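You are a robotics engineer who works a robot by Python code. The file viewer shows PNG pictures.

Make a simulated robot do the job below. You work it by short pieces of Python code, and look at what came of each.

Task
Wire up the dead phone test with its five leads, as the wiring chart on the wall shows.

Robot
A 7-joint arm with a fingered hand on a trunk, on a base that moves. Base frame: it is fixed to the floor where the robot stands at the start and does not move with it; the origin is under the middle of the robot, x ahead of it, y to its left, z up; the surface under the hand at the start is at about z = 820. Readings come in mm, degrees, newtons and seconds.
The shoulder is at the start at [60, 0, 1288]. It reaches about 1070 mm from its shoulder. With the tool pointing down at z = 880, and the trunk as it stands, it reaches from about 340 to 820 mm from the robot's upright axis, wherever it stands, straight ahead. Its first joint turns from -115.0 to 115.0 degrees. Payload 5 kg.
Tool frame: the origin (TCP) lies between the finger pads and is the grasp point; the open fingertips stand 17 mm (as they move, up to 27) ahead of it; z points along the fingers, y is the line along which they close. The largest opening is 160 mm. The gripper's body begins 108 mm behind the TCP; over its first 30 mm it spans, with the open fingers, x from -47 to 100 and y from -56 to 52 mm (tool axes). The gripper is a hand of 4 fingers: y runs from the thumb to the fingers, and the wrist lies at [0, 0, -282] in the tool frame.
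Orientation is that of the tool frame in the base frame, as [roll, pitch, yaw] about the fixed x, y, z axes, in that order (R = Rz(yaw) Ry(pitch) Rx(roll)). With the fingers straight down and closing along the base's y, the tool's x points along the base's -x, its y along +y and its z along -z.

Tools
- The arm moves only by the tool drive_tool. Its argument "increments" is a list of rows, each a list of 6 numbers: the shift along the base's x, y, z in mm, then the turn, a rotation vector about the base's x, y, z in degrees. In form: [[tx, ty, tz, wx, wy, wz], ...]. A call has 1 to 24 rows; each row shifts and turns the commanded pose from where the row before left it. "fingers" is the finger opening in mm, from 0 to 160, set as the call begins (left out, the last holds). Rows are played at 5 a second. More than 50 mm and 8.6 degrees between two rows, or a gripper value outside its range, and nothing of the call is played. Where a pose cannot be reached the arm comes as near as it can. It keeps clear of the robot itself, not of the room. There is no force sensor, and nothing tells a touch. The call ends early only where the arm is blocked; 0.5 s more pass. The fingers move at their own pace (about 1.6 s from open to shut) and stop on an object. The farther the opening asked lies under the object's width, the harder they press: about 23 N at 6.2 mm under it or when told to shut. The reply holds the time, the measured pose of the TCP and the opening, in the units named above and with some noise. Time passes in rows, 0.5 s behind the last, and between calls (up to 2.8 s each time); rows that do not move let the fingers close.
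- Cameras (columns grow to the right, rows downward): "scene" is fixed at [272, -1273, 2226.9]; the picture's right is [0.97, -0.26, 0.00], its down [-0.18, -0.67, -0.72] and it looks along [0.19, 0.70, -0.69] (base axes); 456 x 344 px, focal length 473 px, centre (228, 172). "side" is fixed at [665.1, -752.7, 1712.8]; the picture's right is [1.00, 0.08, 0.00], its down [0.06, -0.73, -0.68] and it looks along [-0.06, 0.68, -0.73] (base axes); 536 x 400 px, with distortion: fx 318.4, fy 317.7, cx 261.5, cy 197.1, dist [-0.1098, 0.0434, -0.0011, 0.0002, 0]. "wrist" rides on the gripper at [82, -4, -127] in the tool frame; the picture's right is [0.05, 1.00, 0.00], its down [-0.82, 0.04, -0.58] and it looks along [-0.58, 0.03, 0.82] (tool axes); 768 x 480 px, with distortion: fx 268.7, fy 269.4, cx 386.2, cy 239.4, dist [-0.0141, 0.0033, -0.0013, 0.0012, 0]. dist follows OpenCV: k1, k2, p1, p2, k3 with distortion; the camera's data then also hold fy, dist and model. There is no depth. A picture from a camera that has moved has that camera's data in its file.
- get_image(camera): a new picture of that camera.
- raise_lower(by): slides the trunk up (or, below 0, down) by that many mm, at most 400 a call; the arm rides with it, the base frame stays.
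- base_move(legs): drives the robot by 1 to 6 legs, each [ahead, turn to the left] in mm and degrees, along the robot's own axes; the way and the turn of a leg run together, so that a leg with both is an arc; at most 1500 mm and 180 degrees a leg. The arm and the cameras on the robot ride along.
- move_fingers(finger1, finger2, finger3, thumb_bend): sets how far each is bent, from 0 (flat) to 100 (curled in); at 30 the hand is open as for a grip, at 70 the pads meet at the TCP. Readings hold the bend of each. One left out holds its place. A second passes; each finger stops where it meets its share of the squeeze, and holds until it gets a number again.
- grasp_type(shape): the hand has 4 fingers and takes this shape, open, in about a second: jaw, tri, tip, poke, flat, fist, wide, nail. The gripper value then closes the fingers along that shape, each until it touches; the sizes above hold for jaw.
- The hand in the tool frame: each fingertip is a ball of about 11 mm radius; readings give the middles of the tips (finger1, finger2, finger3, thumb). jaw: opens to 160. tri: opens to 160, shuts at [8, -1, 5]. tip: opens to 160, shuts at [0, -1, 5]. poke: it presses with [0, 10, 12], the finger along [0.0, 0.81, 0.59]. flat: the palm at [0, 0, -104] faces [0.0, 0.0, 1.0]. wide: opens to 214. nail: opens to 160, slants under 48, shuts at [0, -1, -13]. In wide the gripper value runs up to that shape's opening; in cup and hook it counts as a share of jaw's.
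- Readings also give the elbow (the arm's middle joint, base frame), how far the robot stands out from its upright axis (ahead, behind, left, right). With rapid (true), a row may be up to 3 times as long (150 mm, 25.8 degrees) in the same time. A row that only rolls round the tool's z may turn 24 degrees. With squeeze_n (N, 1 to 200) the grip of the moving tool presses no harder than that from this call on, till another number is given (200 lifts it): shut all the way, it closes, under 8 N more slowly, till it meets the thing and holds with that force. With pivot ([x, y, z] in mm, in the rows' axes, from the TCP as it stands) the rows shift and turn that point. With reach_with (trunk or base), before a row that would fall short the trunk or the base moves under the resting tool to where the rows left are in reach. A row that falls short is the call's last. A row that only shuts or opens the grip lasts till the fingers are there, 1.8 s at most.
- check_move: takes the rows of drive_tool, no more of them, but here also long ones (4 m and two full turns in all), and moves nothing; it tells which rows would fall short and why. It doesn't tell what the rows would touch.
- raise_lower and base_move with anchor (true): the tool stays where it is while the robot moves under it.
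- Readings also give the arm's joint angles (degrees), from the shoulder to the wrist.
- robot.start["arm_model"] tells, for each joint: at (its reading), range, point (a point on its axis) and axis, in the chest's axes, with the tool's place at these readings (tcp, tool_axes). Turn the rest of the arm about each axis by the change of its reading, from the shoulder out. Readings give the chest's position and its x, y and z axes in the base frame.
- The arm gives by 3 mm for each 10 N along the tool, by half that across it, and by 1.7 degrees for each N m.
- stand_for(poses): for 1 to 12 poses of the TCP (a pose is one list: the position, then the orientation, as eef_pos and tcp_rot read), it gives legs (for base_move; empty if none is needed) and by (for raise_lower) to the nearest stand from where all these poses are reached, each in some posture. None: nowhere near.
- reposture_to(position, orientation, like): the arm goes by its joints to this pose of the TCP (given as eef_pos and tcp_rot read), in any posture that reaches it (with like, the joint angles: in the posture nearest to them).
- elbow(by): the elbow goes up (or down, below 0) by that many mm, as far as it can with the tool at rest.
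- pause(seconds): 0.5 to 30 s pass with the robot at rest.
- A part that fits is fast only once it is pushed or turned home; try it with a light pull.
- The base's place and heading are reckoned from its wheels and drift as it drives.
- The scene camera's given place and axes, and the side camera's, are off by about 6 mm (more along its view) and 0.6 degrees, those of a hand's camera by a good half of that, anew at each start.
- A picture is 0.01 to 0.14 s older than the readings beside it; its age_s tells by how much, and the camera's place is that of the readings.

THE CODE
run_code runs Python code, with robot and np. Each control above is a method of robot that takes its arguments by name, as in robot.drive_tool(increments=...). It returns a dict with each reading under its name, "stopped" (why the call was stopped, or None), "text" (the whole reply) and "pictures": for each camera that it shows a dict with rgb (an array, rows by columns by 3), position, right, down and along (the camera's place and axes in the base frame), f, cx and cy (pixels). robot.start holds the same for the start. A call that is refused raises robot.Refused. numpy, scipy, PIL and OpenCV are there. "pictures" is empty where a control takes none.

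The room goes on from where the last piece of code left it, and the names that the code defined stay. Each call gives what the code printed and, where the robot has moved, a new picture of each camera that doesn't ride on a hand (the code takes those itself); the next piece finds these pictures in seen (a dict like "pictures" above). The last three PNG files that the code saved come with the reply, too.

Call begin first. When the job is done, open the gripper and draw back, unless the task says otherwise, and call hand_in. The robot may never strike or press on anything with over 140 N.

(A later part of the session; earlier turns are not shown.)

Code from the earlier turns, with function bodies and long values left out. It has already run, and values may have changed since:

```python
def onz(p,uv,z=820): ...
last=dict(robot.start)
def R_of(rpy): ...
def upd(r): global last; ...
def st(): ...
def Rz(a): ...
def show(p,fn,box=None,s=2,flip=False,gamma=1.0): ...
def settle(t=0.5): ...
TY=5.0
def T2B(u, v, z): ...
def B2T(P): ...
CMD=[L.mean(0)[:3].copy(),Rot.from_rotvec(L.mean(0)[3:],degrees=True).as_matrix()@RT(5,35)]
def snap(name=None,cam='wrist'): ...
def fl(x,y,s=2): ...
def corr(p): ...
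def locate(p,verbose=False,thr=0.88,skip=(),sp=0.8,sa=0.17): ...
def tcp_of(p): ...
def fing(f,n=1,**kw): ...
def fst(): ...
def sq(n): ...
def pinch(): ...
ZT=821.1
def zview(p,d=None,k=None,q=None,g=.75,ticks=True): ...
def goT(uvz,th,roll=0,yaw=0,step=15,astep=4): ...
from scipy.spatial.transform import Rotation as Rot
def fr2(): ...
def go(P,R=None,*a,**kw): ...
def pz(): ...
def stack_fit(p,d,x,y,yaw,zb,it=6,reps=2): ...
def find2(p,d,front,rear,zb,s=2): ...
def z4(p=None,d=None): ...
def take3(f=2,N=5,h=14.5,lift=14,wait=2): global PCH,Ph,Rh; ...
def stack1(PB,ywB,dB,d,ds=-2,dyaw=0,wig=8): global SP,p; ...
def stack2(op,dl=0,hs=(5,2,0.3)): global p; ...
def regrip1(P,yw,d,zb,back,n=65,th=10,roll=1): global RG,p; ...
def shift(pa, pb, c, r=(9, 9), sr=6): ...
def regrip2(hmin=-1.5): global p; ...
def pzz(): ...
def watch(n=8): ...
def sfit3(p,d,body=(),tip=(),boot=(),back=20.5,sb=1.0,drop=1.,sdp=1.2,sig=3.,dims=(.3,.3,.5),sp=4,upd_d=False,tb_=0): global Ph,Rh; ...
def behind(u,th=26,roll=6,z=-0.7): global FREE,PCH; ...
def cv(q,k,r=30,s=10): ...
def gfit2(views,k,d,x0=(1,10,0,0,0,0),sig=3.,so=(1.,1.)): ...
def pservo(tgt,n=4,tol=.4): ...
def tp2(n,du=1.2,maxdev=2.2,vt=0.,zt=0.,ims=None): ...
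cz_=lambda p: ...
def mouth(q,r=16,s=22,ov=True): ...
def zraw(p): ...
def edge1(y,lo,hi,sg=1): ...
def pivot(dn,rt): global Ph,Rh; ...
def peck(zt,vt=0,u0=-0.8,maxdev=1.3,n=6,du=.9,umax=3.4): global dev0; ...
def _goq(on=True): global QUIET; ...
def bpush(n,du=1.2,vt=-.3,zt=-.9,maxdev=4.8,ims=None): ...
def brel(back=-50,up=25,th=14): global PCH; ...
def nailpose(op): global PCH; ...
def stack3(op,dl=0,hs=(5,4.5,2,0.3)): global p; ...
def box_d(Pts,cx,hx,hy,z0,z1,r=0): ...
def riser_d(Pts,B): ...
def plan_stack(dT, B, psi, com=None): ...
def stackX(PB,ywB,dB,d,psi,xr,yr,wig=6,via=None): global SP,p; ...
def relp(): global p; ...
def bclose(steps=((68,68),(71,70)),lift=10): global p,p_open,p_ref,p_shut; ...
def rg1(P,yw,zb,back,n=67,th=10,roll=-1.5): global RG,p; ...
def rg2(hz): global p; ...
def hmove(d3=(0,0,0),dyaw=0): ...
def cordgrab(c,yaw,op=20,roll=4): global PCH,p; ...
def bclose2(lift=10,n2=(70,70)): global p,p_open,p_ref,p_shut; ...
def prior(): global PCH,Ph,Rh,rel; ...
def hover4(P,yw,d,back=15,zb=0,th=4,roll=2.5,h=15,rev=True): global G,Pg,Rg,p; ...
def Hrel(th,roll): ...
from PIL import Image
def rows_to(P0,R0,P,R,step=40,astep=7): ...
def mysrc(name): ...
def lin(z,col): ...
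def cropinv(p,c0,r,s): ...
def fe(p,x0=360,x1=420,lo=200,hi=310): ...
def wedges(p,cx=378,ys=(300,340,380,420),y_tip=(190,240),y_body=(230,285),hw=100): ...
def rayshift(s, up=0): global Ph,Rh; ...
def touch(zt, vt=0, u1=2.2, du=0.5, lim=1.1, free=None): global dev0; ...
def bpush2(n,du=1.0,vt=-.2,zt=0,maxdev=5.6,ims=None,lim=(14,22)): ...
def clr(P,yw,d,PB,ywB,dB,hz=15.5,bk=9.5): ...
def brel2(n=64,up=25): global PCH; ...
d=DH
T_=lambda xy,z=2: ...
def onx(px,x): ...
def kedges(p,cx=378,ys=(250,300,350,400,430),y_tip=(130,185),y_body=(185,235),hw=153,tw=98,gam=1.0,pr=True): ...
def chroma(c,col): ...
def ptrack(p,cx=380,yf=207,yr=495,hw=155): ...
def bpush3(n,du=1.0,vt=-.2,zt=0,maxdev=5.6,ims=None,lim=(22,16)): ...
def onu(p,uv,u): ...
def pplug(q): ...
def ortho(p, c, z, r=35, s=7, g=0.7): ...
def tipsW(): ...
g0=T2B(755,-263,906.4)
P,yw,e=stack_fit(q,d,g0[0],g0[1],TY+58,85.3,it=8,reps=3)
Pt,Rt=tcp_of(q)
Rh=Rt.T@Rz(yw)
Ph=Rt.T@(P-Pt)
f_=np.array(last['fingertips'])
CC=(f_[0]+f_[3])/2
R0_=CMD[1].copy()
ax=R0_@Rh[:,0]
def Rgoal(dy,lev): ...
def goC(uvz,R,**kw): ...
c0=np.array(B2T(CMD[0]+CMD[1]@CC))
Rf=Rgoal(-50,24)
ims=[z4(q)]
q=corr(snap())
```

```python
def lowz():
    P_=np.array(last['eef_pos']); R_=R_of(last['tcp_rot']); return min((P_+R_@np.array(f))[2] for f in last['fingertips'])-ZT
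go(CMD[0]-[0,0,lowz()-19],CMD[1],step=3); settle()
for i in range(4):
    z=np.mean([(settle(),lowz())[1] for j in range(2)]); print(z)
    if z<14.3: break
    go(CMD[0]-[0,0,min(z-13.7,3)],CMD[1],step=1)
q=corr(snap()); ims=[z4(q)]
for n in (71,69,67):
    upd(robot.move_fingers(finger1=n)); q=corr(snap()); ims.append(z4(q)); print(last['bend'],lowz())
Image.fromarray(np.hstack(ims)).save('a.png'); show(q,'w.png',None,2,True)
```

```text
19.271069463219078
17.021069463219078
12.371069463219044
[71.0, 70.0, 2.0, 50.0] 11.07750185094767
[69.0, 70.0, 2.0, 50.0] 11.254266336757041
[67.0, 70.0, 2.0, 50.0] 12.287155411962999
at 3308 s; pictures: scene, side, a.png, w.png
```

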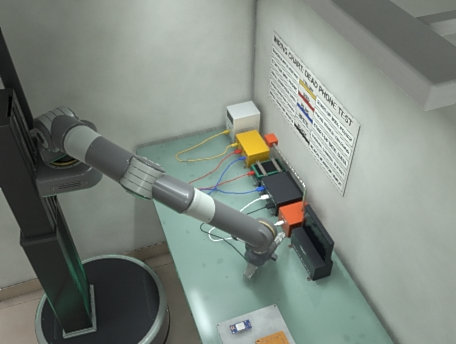

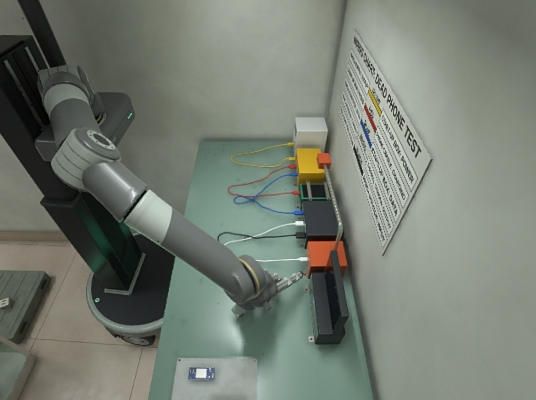

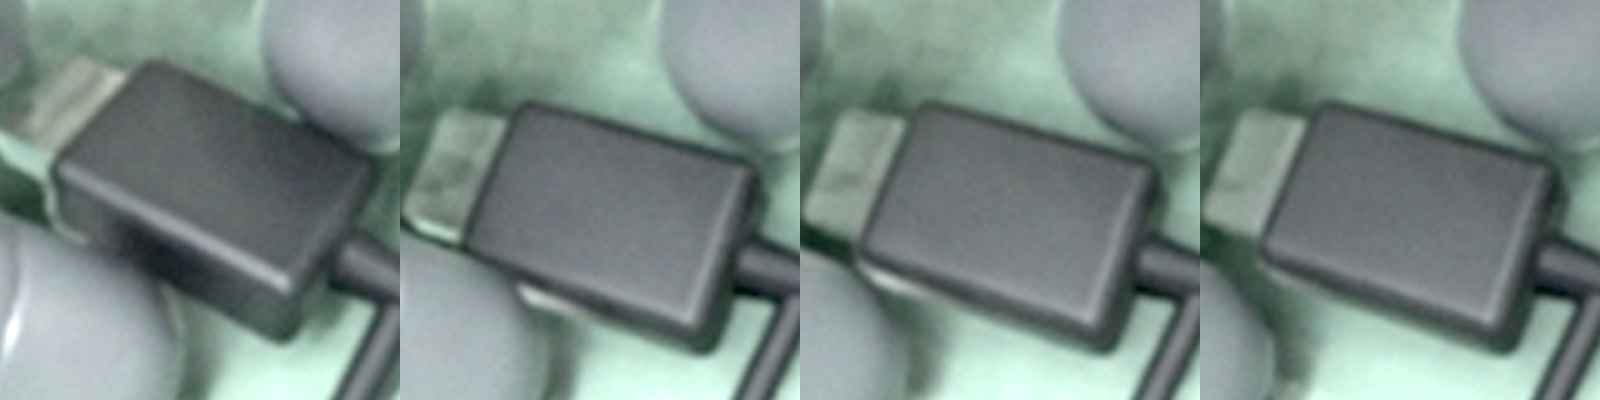

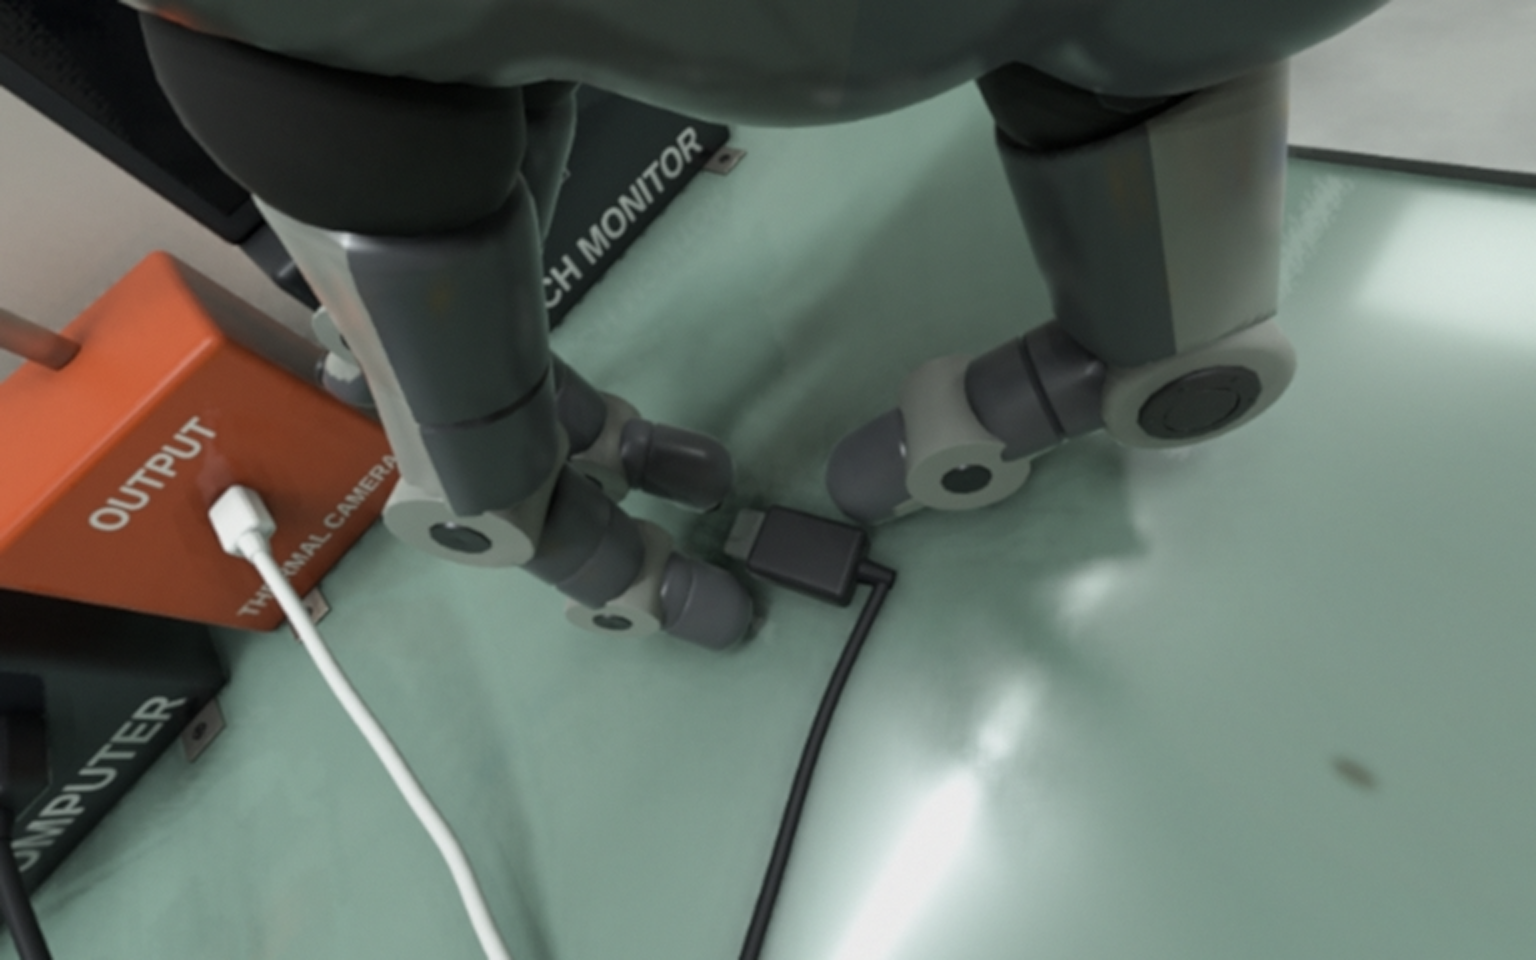

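```python
go(CMD[0]+[0,0,8],CMD[1],step=3); go(CMD[0]+[0,0,60],CMD[1],step=10)
PCH=np.array([0,-1.7,-13.]); goT((570,-370,925),8,3,15,step=12,astep=5); nailpose(29)
goT((560,-340,960),0,0,15); settle(); p=corr(snap()); show(p,'w.png',None,2,True)
```

```text
z [603.1, -313.1, 915.8] w 30.0 [2.0, 68.0, 1.0, 53.0] [[29.2, 123.6, -14.0], [0.5, 25.6, -12.2], [-29.7, 125.1, -15.0], [0.3, -27.7, -13.3]]
at 3322 s; pictures: scene, side, w.png
```

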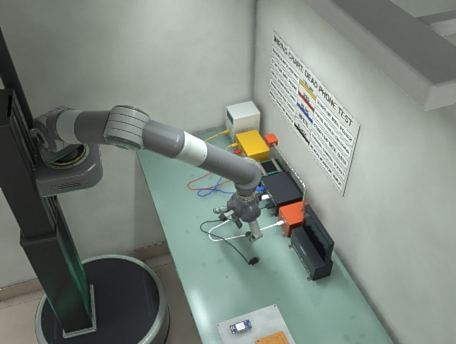

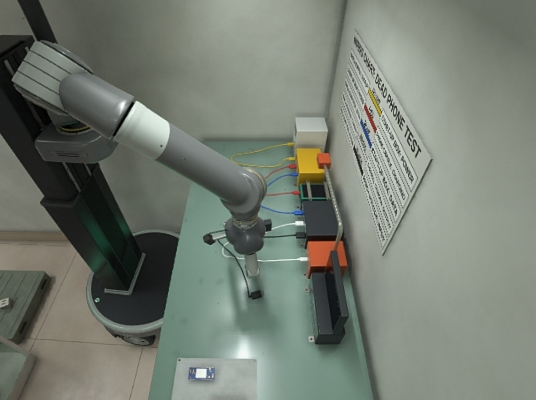

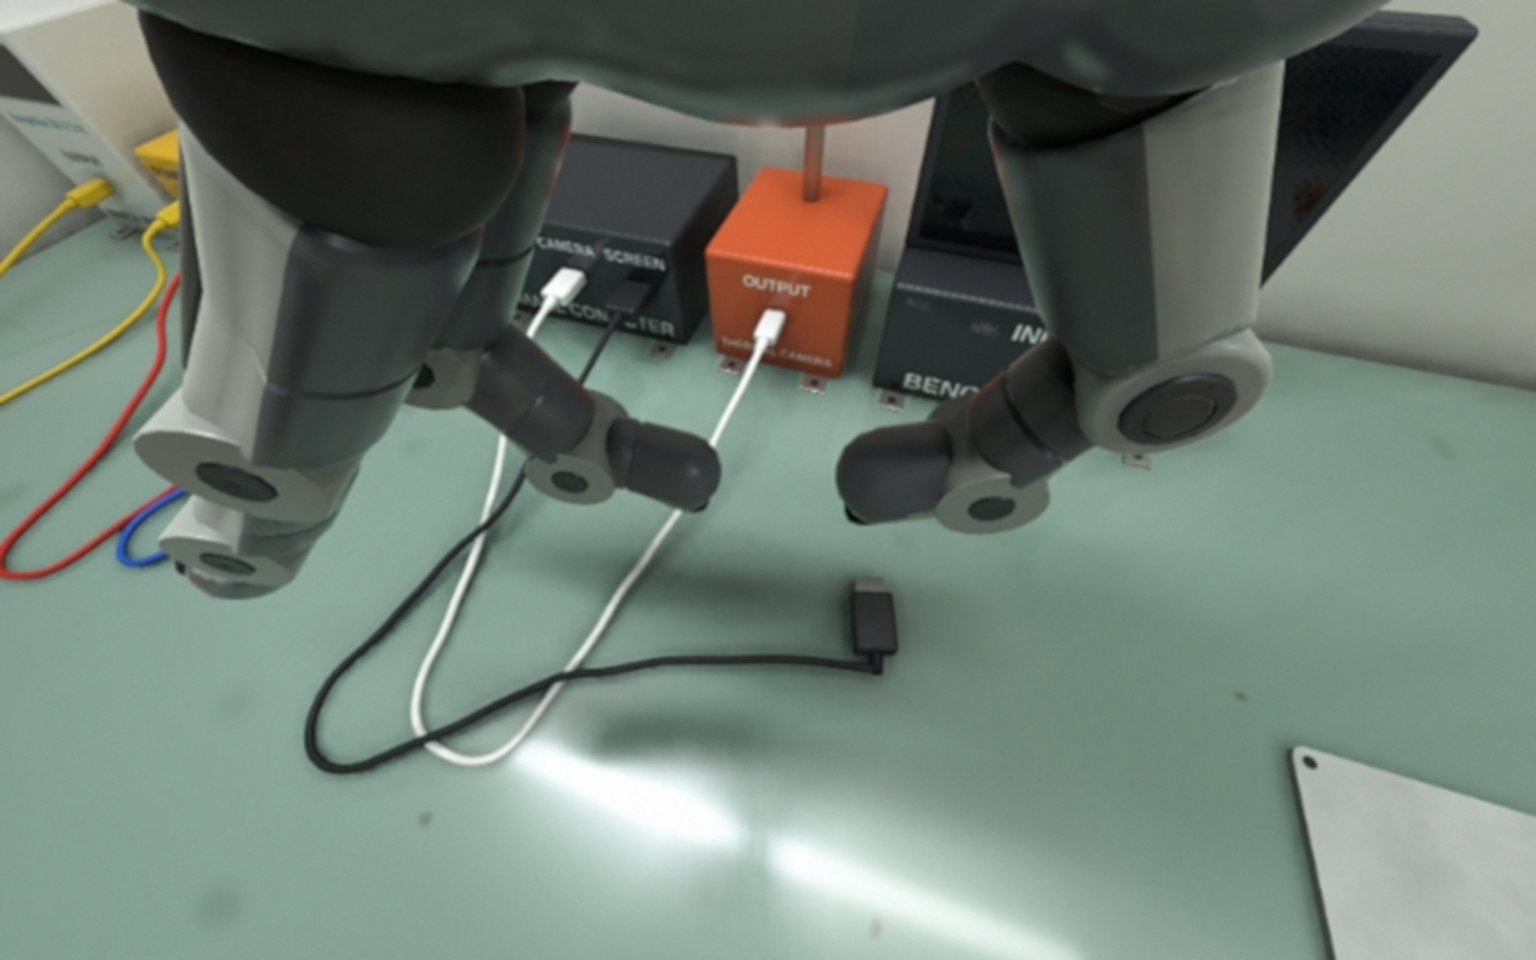

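```python
print('screen',np.round(B2T(onz(p,fl(908,247,2),901)),1),np.round(B2T(onz(p,fl(1015,263,2),901)),1))
ZC=np.array([375,232])
P,yw=find2(p,d,(872,592),(877,645),0); print(np.round(B2T(P),1),yw-TY)
hover4(P,yw,d,17,0,th=15,roll=5,rev=False)
```

```text
screen [ 782.3 -351.4  901. ] [ 784.8 -411.   901. ]
click [ 632.4 -323.1  832.1] 21.4 len 25.8
plug [ 632.51 -322.33  826.4 ] yaw 21.8 e 3.0
[ 602.  -376.2  826.4] 16.809359974411986
seen [ 600.5 -377.6  826.4] 16.2 e 3.5 shift [-1.4 -1.5  0. ] off [2.1 0.9 4.1]
t 3325.3 pos [620.7, -326.3, 839.4] rot [174.1, 14.6, -159.3] w 30.0 J [64.9, 78.1, 45.6, 78.1, -59.6, 47.6, -136.6] elb [249.0, -334.5, 1342.1] chest [-0.0, -0.8, 1291.0]
tips [array([ 523., -273.,  857.]), array([ 579., -357.,  853.]), array([ 577., -255.,  873.]), array([ 595., -408.,  849.])]
at 3325 s; pictures: scene, side, b.png
```

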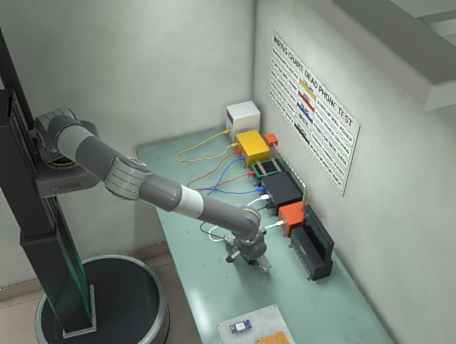

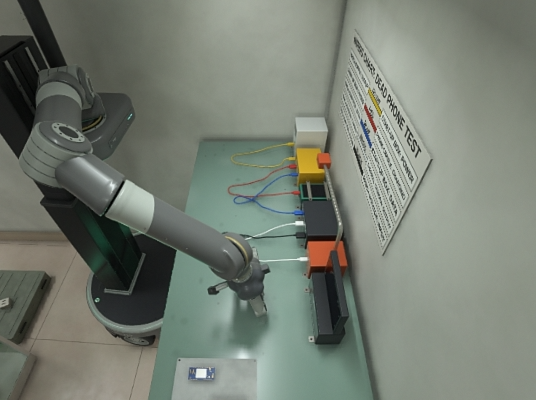

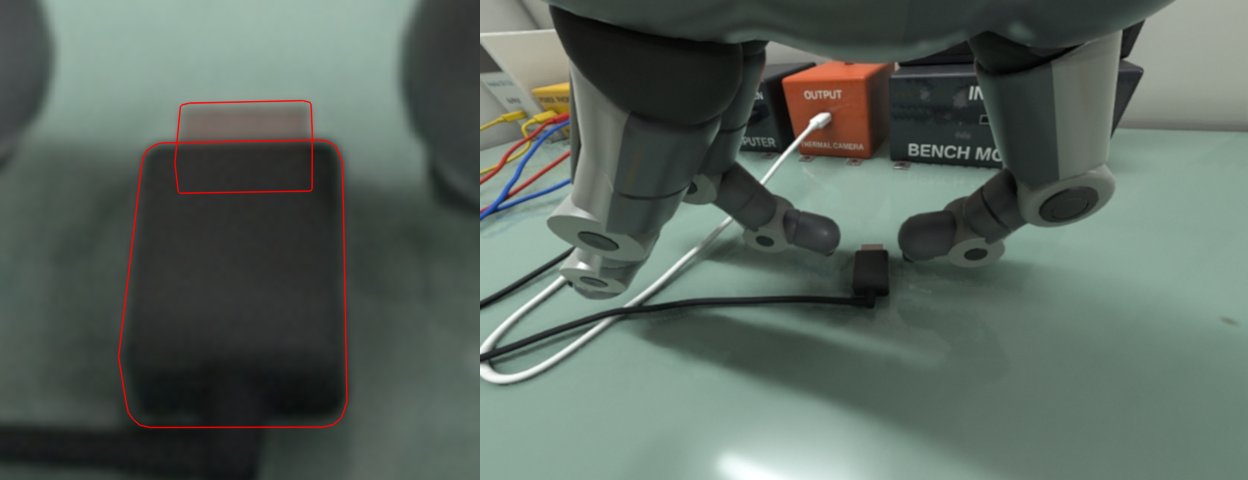

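```python
p=take3(4,5,16); go(CMD[0]+[0,0,30],CMD[1],step=6); settle(); p=corr(snap()); fst(); show(p,'w.png',None,2,True); PCH=pinch()
Image.fromarray(np.hstack([zview(p,g=.5),zview(p,d,g=.5)])).save('b.png')
```

```text
dz 3.4 h 17.6
w 13.1 [7.0, 72.0, 6.0, 56.0]
w 13.1
  z [617.7, -327.1, 840.2] w 13.1 [22.0, 72.0, 23.0, 56.0] [[30.0, 100.3, 1.7], [0.6, 15.5, -11.6], [-30.4, 99.0, 1.9], [0.1, -21.0, -15.1]]
go err [2.9  2.28 5.56] [0.54 0.56 0.51]
  z [619.3, -326.4, 872.0] w 13.1 [22.0, 72.0, 23.0, 56.0] [[30.0, 100.3, 1.7], [0.6, 15.5, -11.6], [-30.4, 99.0, 1.9], [0.1, -21.0, -15.1]]
at 3338 s; pictures: scene, side, a.png, w.png, b.png
```

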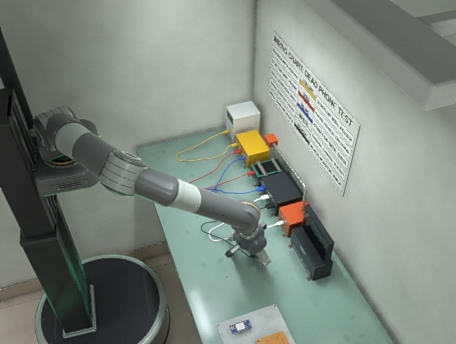

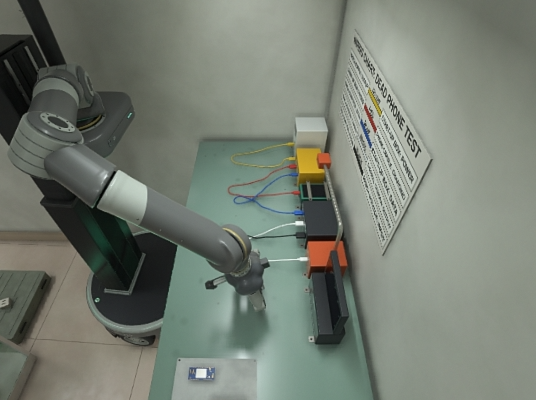

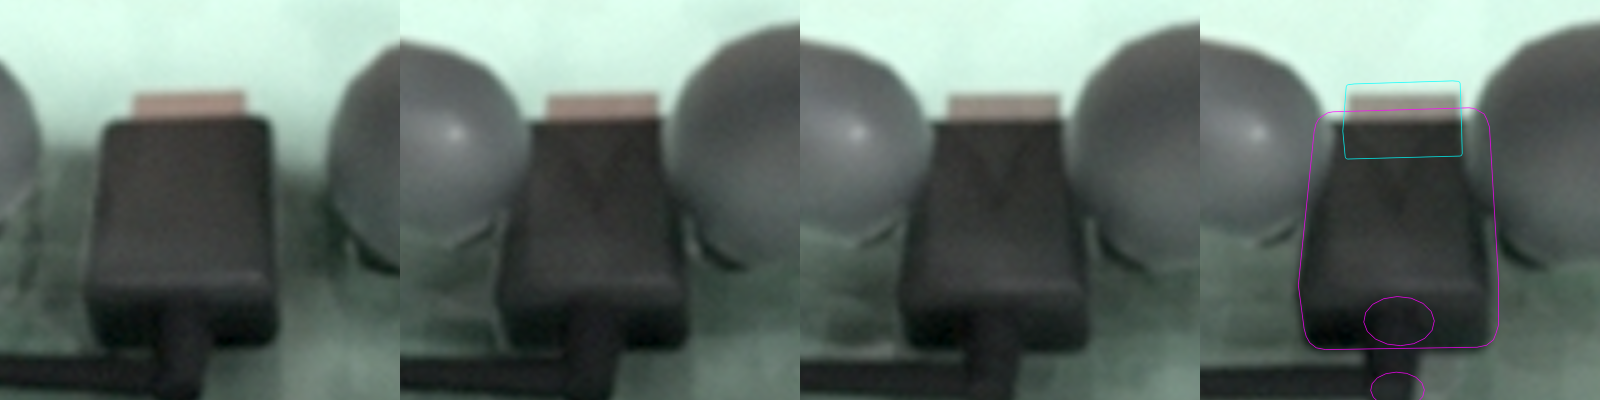

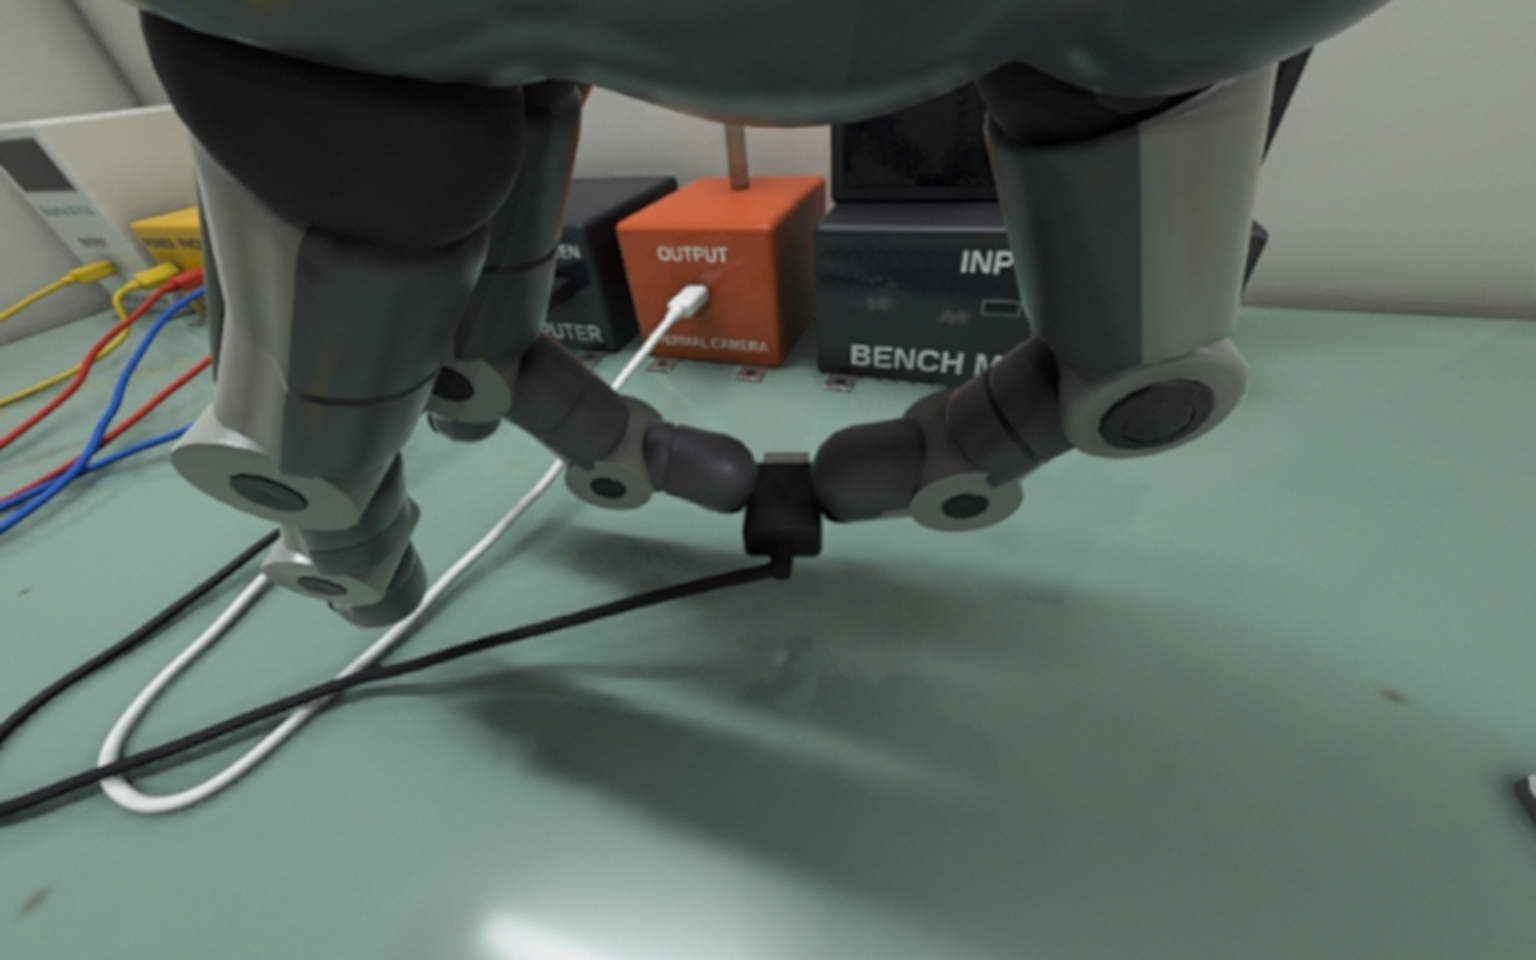

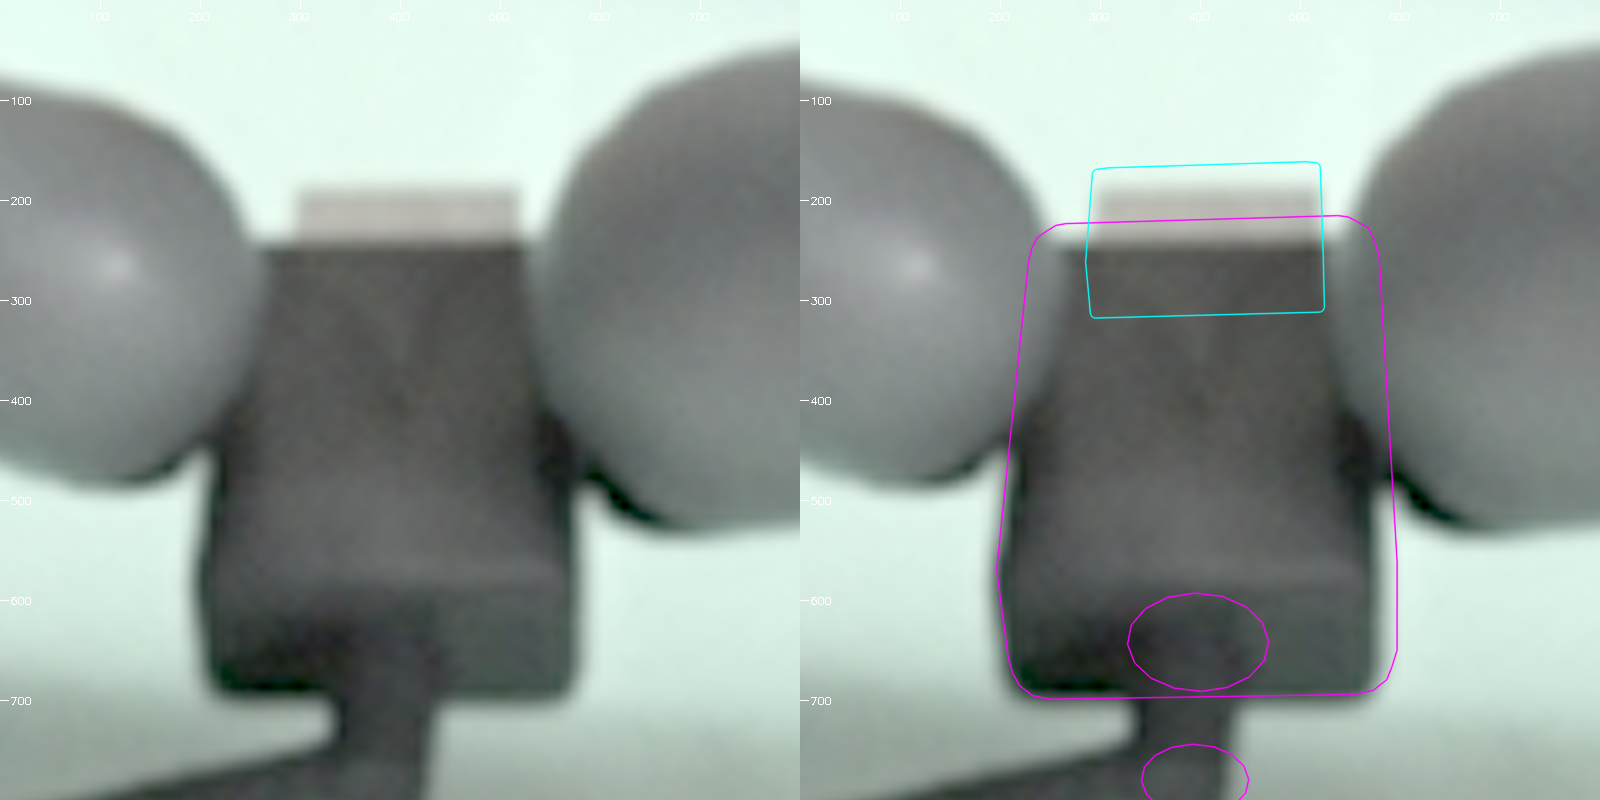

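```python
sfit3(p,d,[(201,520),(195,580),(207,660),(581,520),(582,600),(580,660),(320,241),(400,240),(480,239),(270,702),(520,704)],[(320,186),(420,185),(500,184),(294,215),(523,215)],back=16,sb=3,drop=11.8,sdp=1.,sp=4)
goT((620,-350,925),15,5,8,step=8); goT((700,-275,936),15,5,0,step=8); goT((758,-260,932),15,5,0,step=5); upd(robot.pause(seconds=4)); q=locate(snap()); pplug(q); show(q,'a.png',None,1,True)
goT((761,-313,929),15,5,0,step=4); goT((755.5,-313,921),15,4.5,0.5,step=2); settle(); q=locate(snap()); pplug(q); st(); show(q,'w.png',None,2,True); Image.fromarray(zview(q,d,g=.7)).save('b.png')
```

```text
res [ 1. -0. -3.  0. -0. -2. -1. -1. -0. -0.  0.  0.  0.  0.  0.  0.] sd [0.86 0.11 0.67 0.82 0.69 0.26] dims [20.04, 10.87, 29.43]
shoulder rel pinch [ 17.74   0.25 -12.7 ] hand tilt,roll,yaw rel plug [15.76  4.46  1.14]
shoulder bottom [ 777.7 -259.1  919. ] rear bottom [ 747.9 -258.9  919.6] rpy [ 1.2  1.1 -0.3] n 15 tips [[734.0, -156.0, 926.0], [760.0, -242.0, 938.0], [793.0, -158.0, 941.0], [760.0, -279.0, 937.0]] off [2.2 0.6 5.6]
shoulder bottom [ 775.2 -311.8  907.8] rear bottom [ 745.4 -311.9  908.5] rpy [0.7 1.3 0.2] n 15 tips [[731.0, -209.0, 914.0], [758.0, -295.0, 926.0], [789.0, -211.0, 928.0], [758.0, -332.0, 926.0]] off [2.2 0.9 5.4]
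t 3355.5 pos [786.0, -242.6, 913.4] rot [174.6, 14.4, -175.2] w 13.0 J [43.1, 77.4, 45.2, 58.1, -57.9, 56.6, -115.7] elb [359.6, -242.4, 1348.1] chest [-1.2, 0.2, 1290.4]
at 3356 s; pictures: scene, side, a.png, w.png, b.png
```

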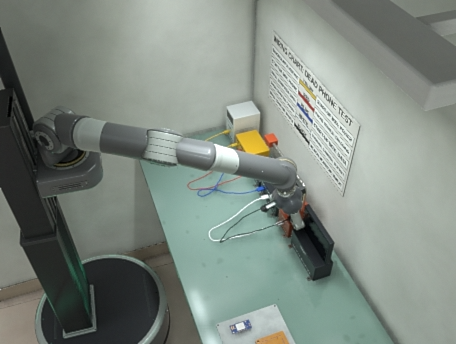

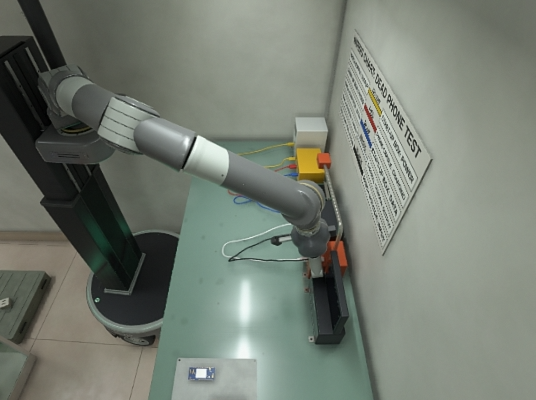

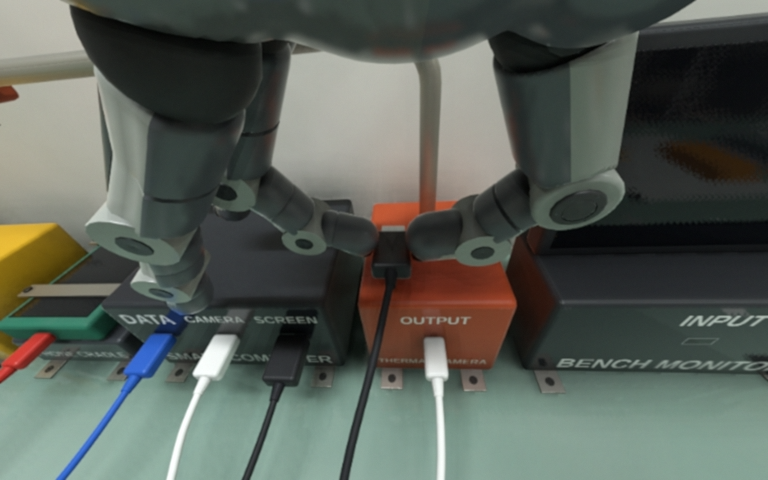

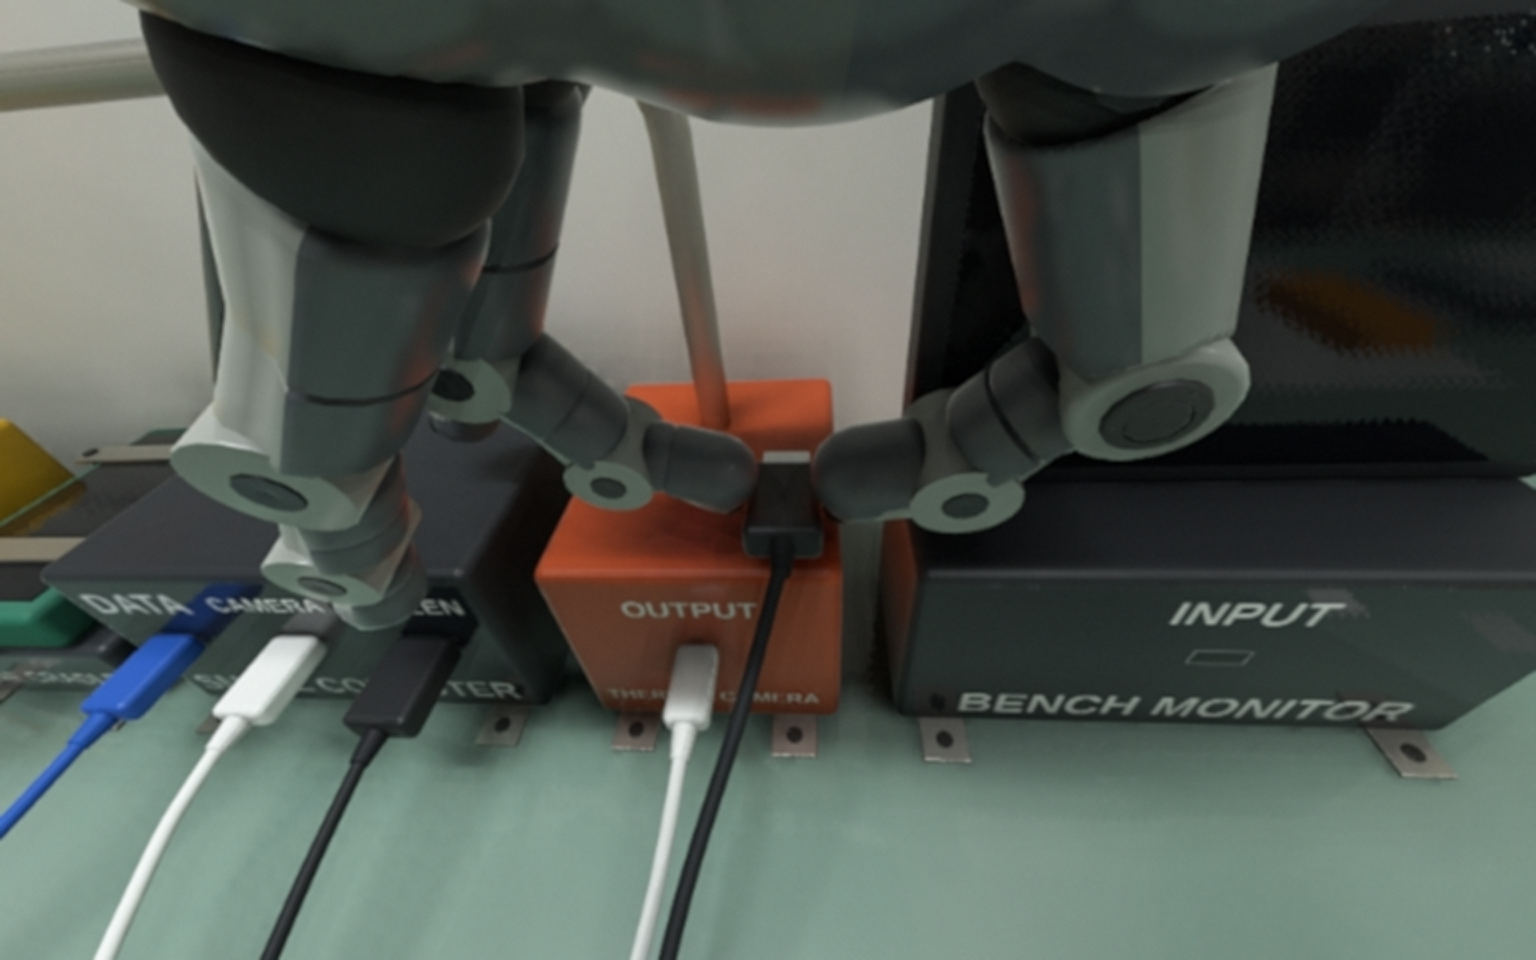

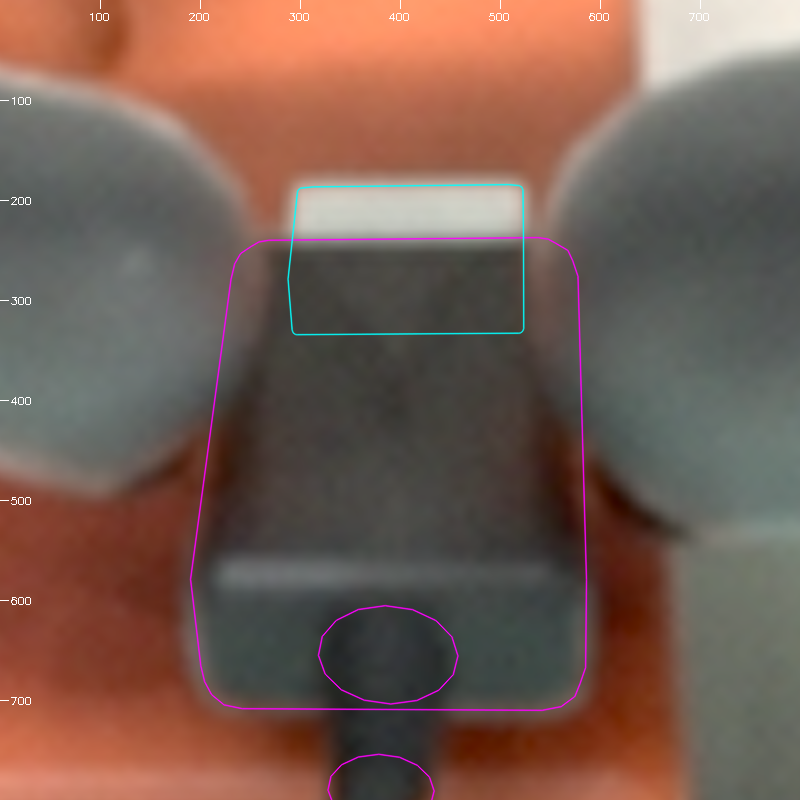

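```python
goT((755.2,-312,916.5),15.8,4.3,0.5,step=1); settle(); q=locate(snap()); fr,rear=pplug(q); zl=fr[2]
for i in range(4):
    e=(fr[2]+rear[2])/2-901.3
    if e<.3: break
    go(CMD[0]+T2B(np.clip(744.8-rear[0],-.5,.5),0,-min(e,1.2)),CMD[1],step=1); settle(); q=locate(snap()); fr,rear=pplug(q)
    if i>0 and zl-fr[2]<.2: break
    zl=fr[2]
ims=[z4(q)]
fing(17.5,n=4); settle(); q=locate(snap()); ims.append(z4(q)); fst()
upd(robot.pause(seconds=4)); q=locate(snap()); ims.append(z4(q))
Image.fromarray(np.hstack(ims)).save('a.png')
```

```text
shoulder bottom [ 774.9 -311.7  902.7] rear bottom [ 745.1 -311.8  902.9] rpy [0.4 0.4 0.2] n 14 tips [[730.0, -209.0, 907.0], [757.0, -295.0, 921.0], [789.0, -210.0, 923.0], [757.0, -331.0, 921.0]] off [1.9 0.1 4.5]
shoulder bottom [ 775.3 -310.8  902.5] rear bottom [ 745.5 -310.9  902.7] rpy [0.4 0.4 0.2] n 15 tips [[731.0, -208.0, 907.0], [757.0, -294.0, 921.0], [789.0, -210.0, 923.0], [758.0, -331.0, 921.0]] off [2.6 1.  5.5]
shoulder bottom [ 774.7 -310.7  901.3] rear bottom [ 744.9 -310.8  901.5] rpy [0.3 0.4 0.2] n 15 tips [[730.0, -208.0, 906.0], [757.0, -294.0, 919.0], [788.0, -209.0, 922.0], [757.0, -330.0, 920.0]] off [2.5 1.  5.5]
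  z [784.0, -241.2, 905.6] w 18.1 [8.0, 71.0, 8.0, 56.0] [[30.7, 118.1, -10.1], [0.3, 19.5, -12.0], [-29.7, 117.6, -9.4], [0.1, -21.8, -13.7]]
at 3366 s; pictures: scene, side, a.png
```

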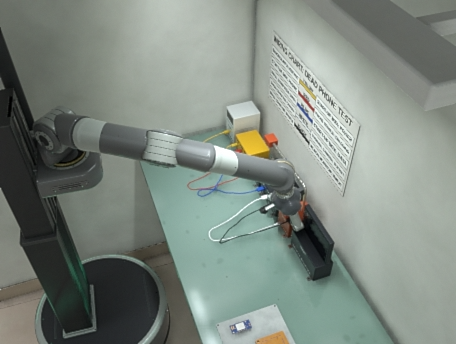

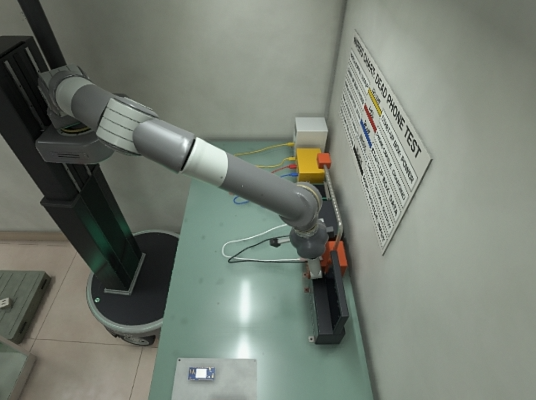

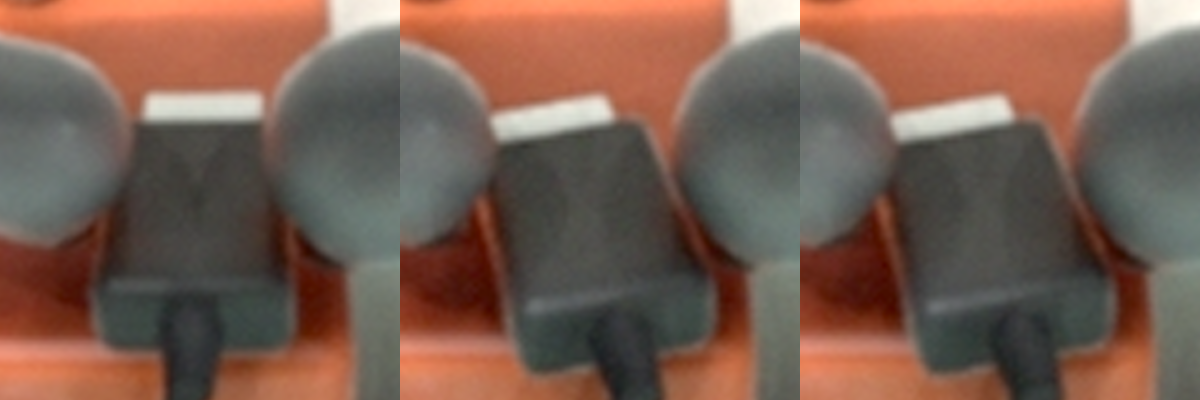

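```python
ims=[z4(q)]
fing(4,n=1,squeeze_n=5); settle(); q=locate(snap()); ims.append(z4(q)); fst()
go(CMD[0]+[0,0,4],CMD[1],step=.8); settle(); q=locate(snap()); ims.append(z4(q)); fst()
go(CMD[0]+[0,0,8],CMD[1],step=2); settle(); q=locate(snap()); ims.append(z4(q)); fst()
Image.fromarray(np.hstack(ims)).save('a.png')
```

```text
z [784.3, -241.0, 906.0] w 13.8 [14.0, 72.0, 20.0, 57.0] [[29.9, 110.4, -3.0], [0.3, 17.3, -11.5], [-29.5, 103.1, 1.2], [0.0, -19.2, -13.8]]
  z [785.4, -240.9, 909.9] w 13.3 [23.0, 72.0, 22.0, 57.0] [[30.8, 99.7, 2.7], [0.3, 17.3, -11.5], [-30.2, 100.6, 2.0], [0.0, -19.2, -13.8]]
  z [786.1, -239.4, 917.4] w 13.3 [23.0, 72.0, 22.0, 57.0] [[30.8, 99.7, 2.7], [0.3, 17.3, -11.5], [-30.2, 100.6, 2.0], [0.0, -19.2, -13.8]]
at 3370 s; pictures: scene, side, a.png
```

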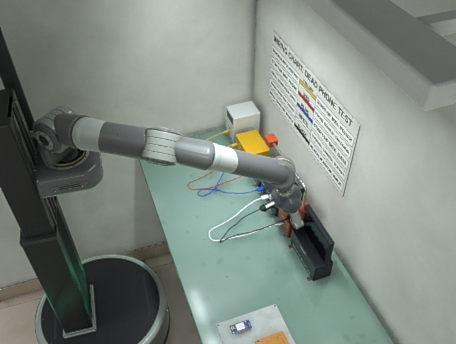

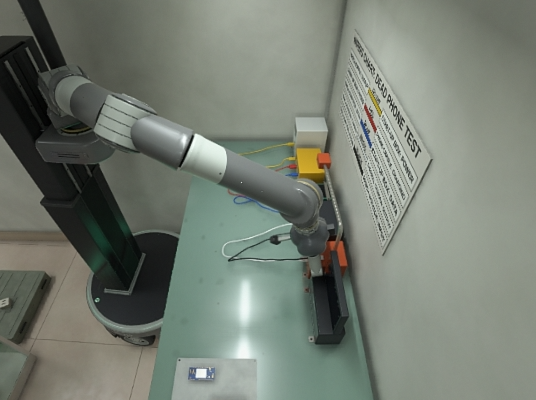

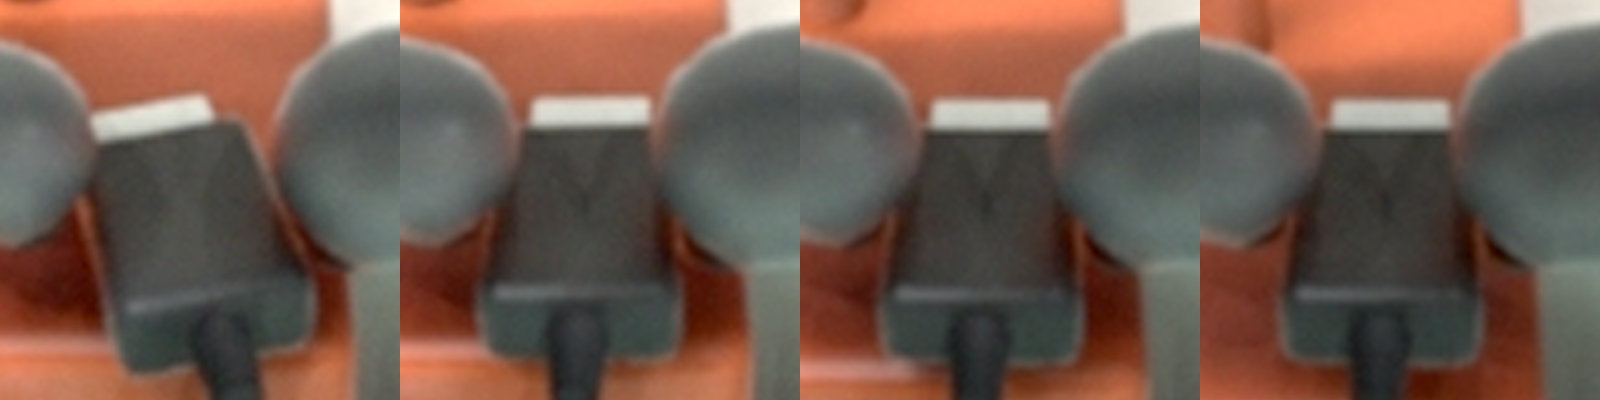

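```python
PCH=pinch(); Ph=Ph+[0,2,0]
goT((700,-320,932),15,5,0,step=6); goT((640,-400,885),13,6,-5,step=8); goT((625,-420,ZT+45),11,7.5,-8,step=6); settle(); q=corr(snap()); ims=[z4(q)]; fst()
goT((625,-420,ZT+24),11,7.5,-8,step=4); settle()
for i in range(5):
    z=np.mean([(settle(),pz())[1] for j in range(2)]); print('h %.1f low %.1f'%(z,lowz()))
    if z<21.3: break
    go(CMD[0]-[0,0,min(z-20.3,2.5)],CMD[1],step=1)
q=corr(snap()); ims.append(z4(q))
fing(30,n=4); settle(); q=corr(snap()); ims.append(z4(q)); go(CMD[0]+[0,0,30],CMD[1],step=8); sq(200); fing(30,n=1)
goT((600,-400,940),0,0,0); settle(); p=corr(snap())
Image.fromarray(np.hstack(ims)).save('a.png'); show(p,'w.png',None,2,True)
for n in ['jawpose','jpose','sq','watch','stack3']: print(mysrc(n)[-1][1]); print()
```

```text
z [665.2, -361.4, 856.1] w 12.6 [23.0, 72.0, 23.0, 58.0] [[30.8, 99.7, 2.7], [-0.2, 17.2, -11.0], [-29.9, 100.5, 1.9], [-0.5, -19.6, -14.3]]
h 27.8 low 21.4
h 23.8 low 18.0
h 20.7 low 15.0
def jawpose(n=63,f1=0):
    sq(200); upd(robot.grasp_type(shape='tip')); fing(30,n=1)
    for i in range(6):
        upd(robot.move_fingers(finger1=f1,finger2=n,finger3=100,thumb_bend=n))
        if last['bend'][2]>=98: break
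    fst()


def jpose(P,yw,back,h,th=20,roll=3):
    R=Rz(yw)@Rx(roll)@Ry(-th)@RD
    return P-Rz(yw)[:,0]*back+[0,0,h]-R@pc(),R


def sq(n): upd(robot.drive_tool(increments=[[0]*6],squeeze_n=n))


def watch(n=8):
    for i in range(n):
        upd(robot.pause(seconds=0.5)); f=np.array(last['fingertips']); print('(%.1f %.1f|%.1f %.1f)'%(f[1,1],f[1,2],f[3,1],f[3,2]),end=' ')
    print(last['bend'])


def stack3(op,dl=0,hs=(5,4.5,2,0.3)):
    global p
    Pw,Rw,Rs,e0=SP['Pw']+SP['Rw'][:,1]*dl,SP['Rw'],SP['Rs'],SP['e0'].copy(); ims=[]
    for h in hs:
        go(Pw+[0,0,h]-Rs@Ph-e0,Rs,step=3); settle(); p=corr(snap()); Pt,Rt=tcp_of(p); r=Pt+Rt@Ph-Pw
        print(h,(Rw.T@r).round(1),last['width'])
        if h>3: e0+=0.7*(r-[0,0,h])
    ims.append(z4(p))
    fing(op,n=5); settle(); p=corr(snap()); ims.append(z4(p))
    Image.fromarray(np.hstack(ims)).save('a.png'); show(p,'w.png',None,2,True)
at 3391 s; pictures: scene, side, a.png, w.png
```

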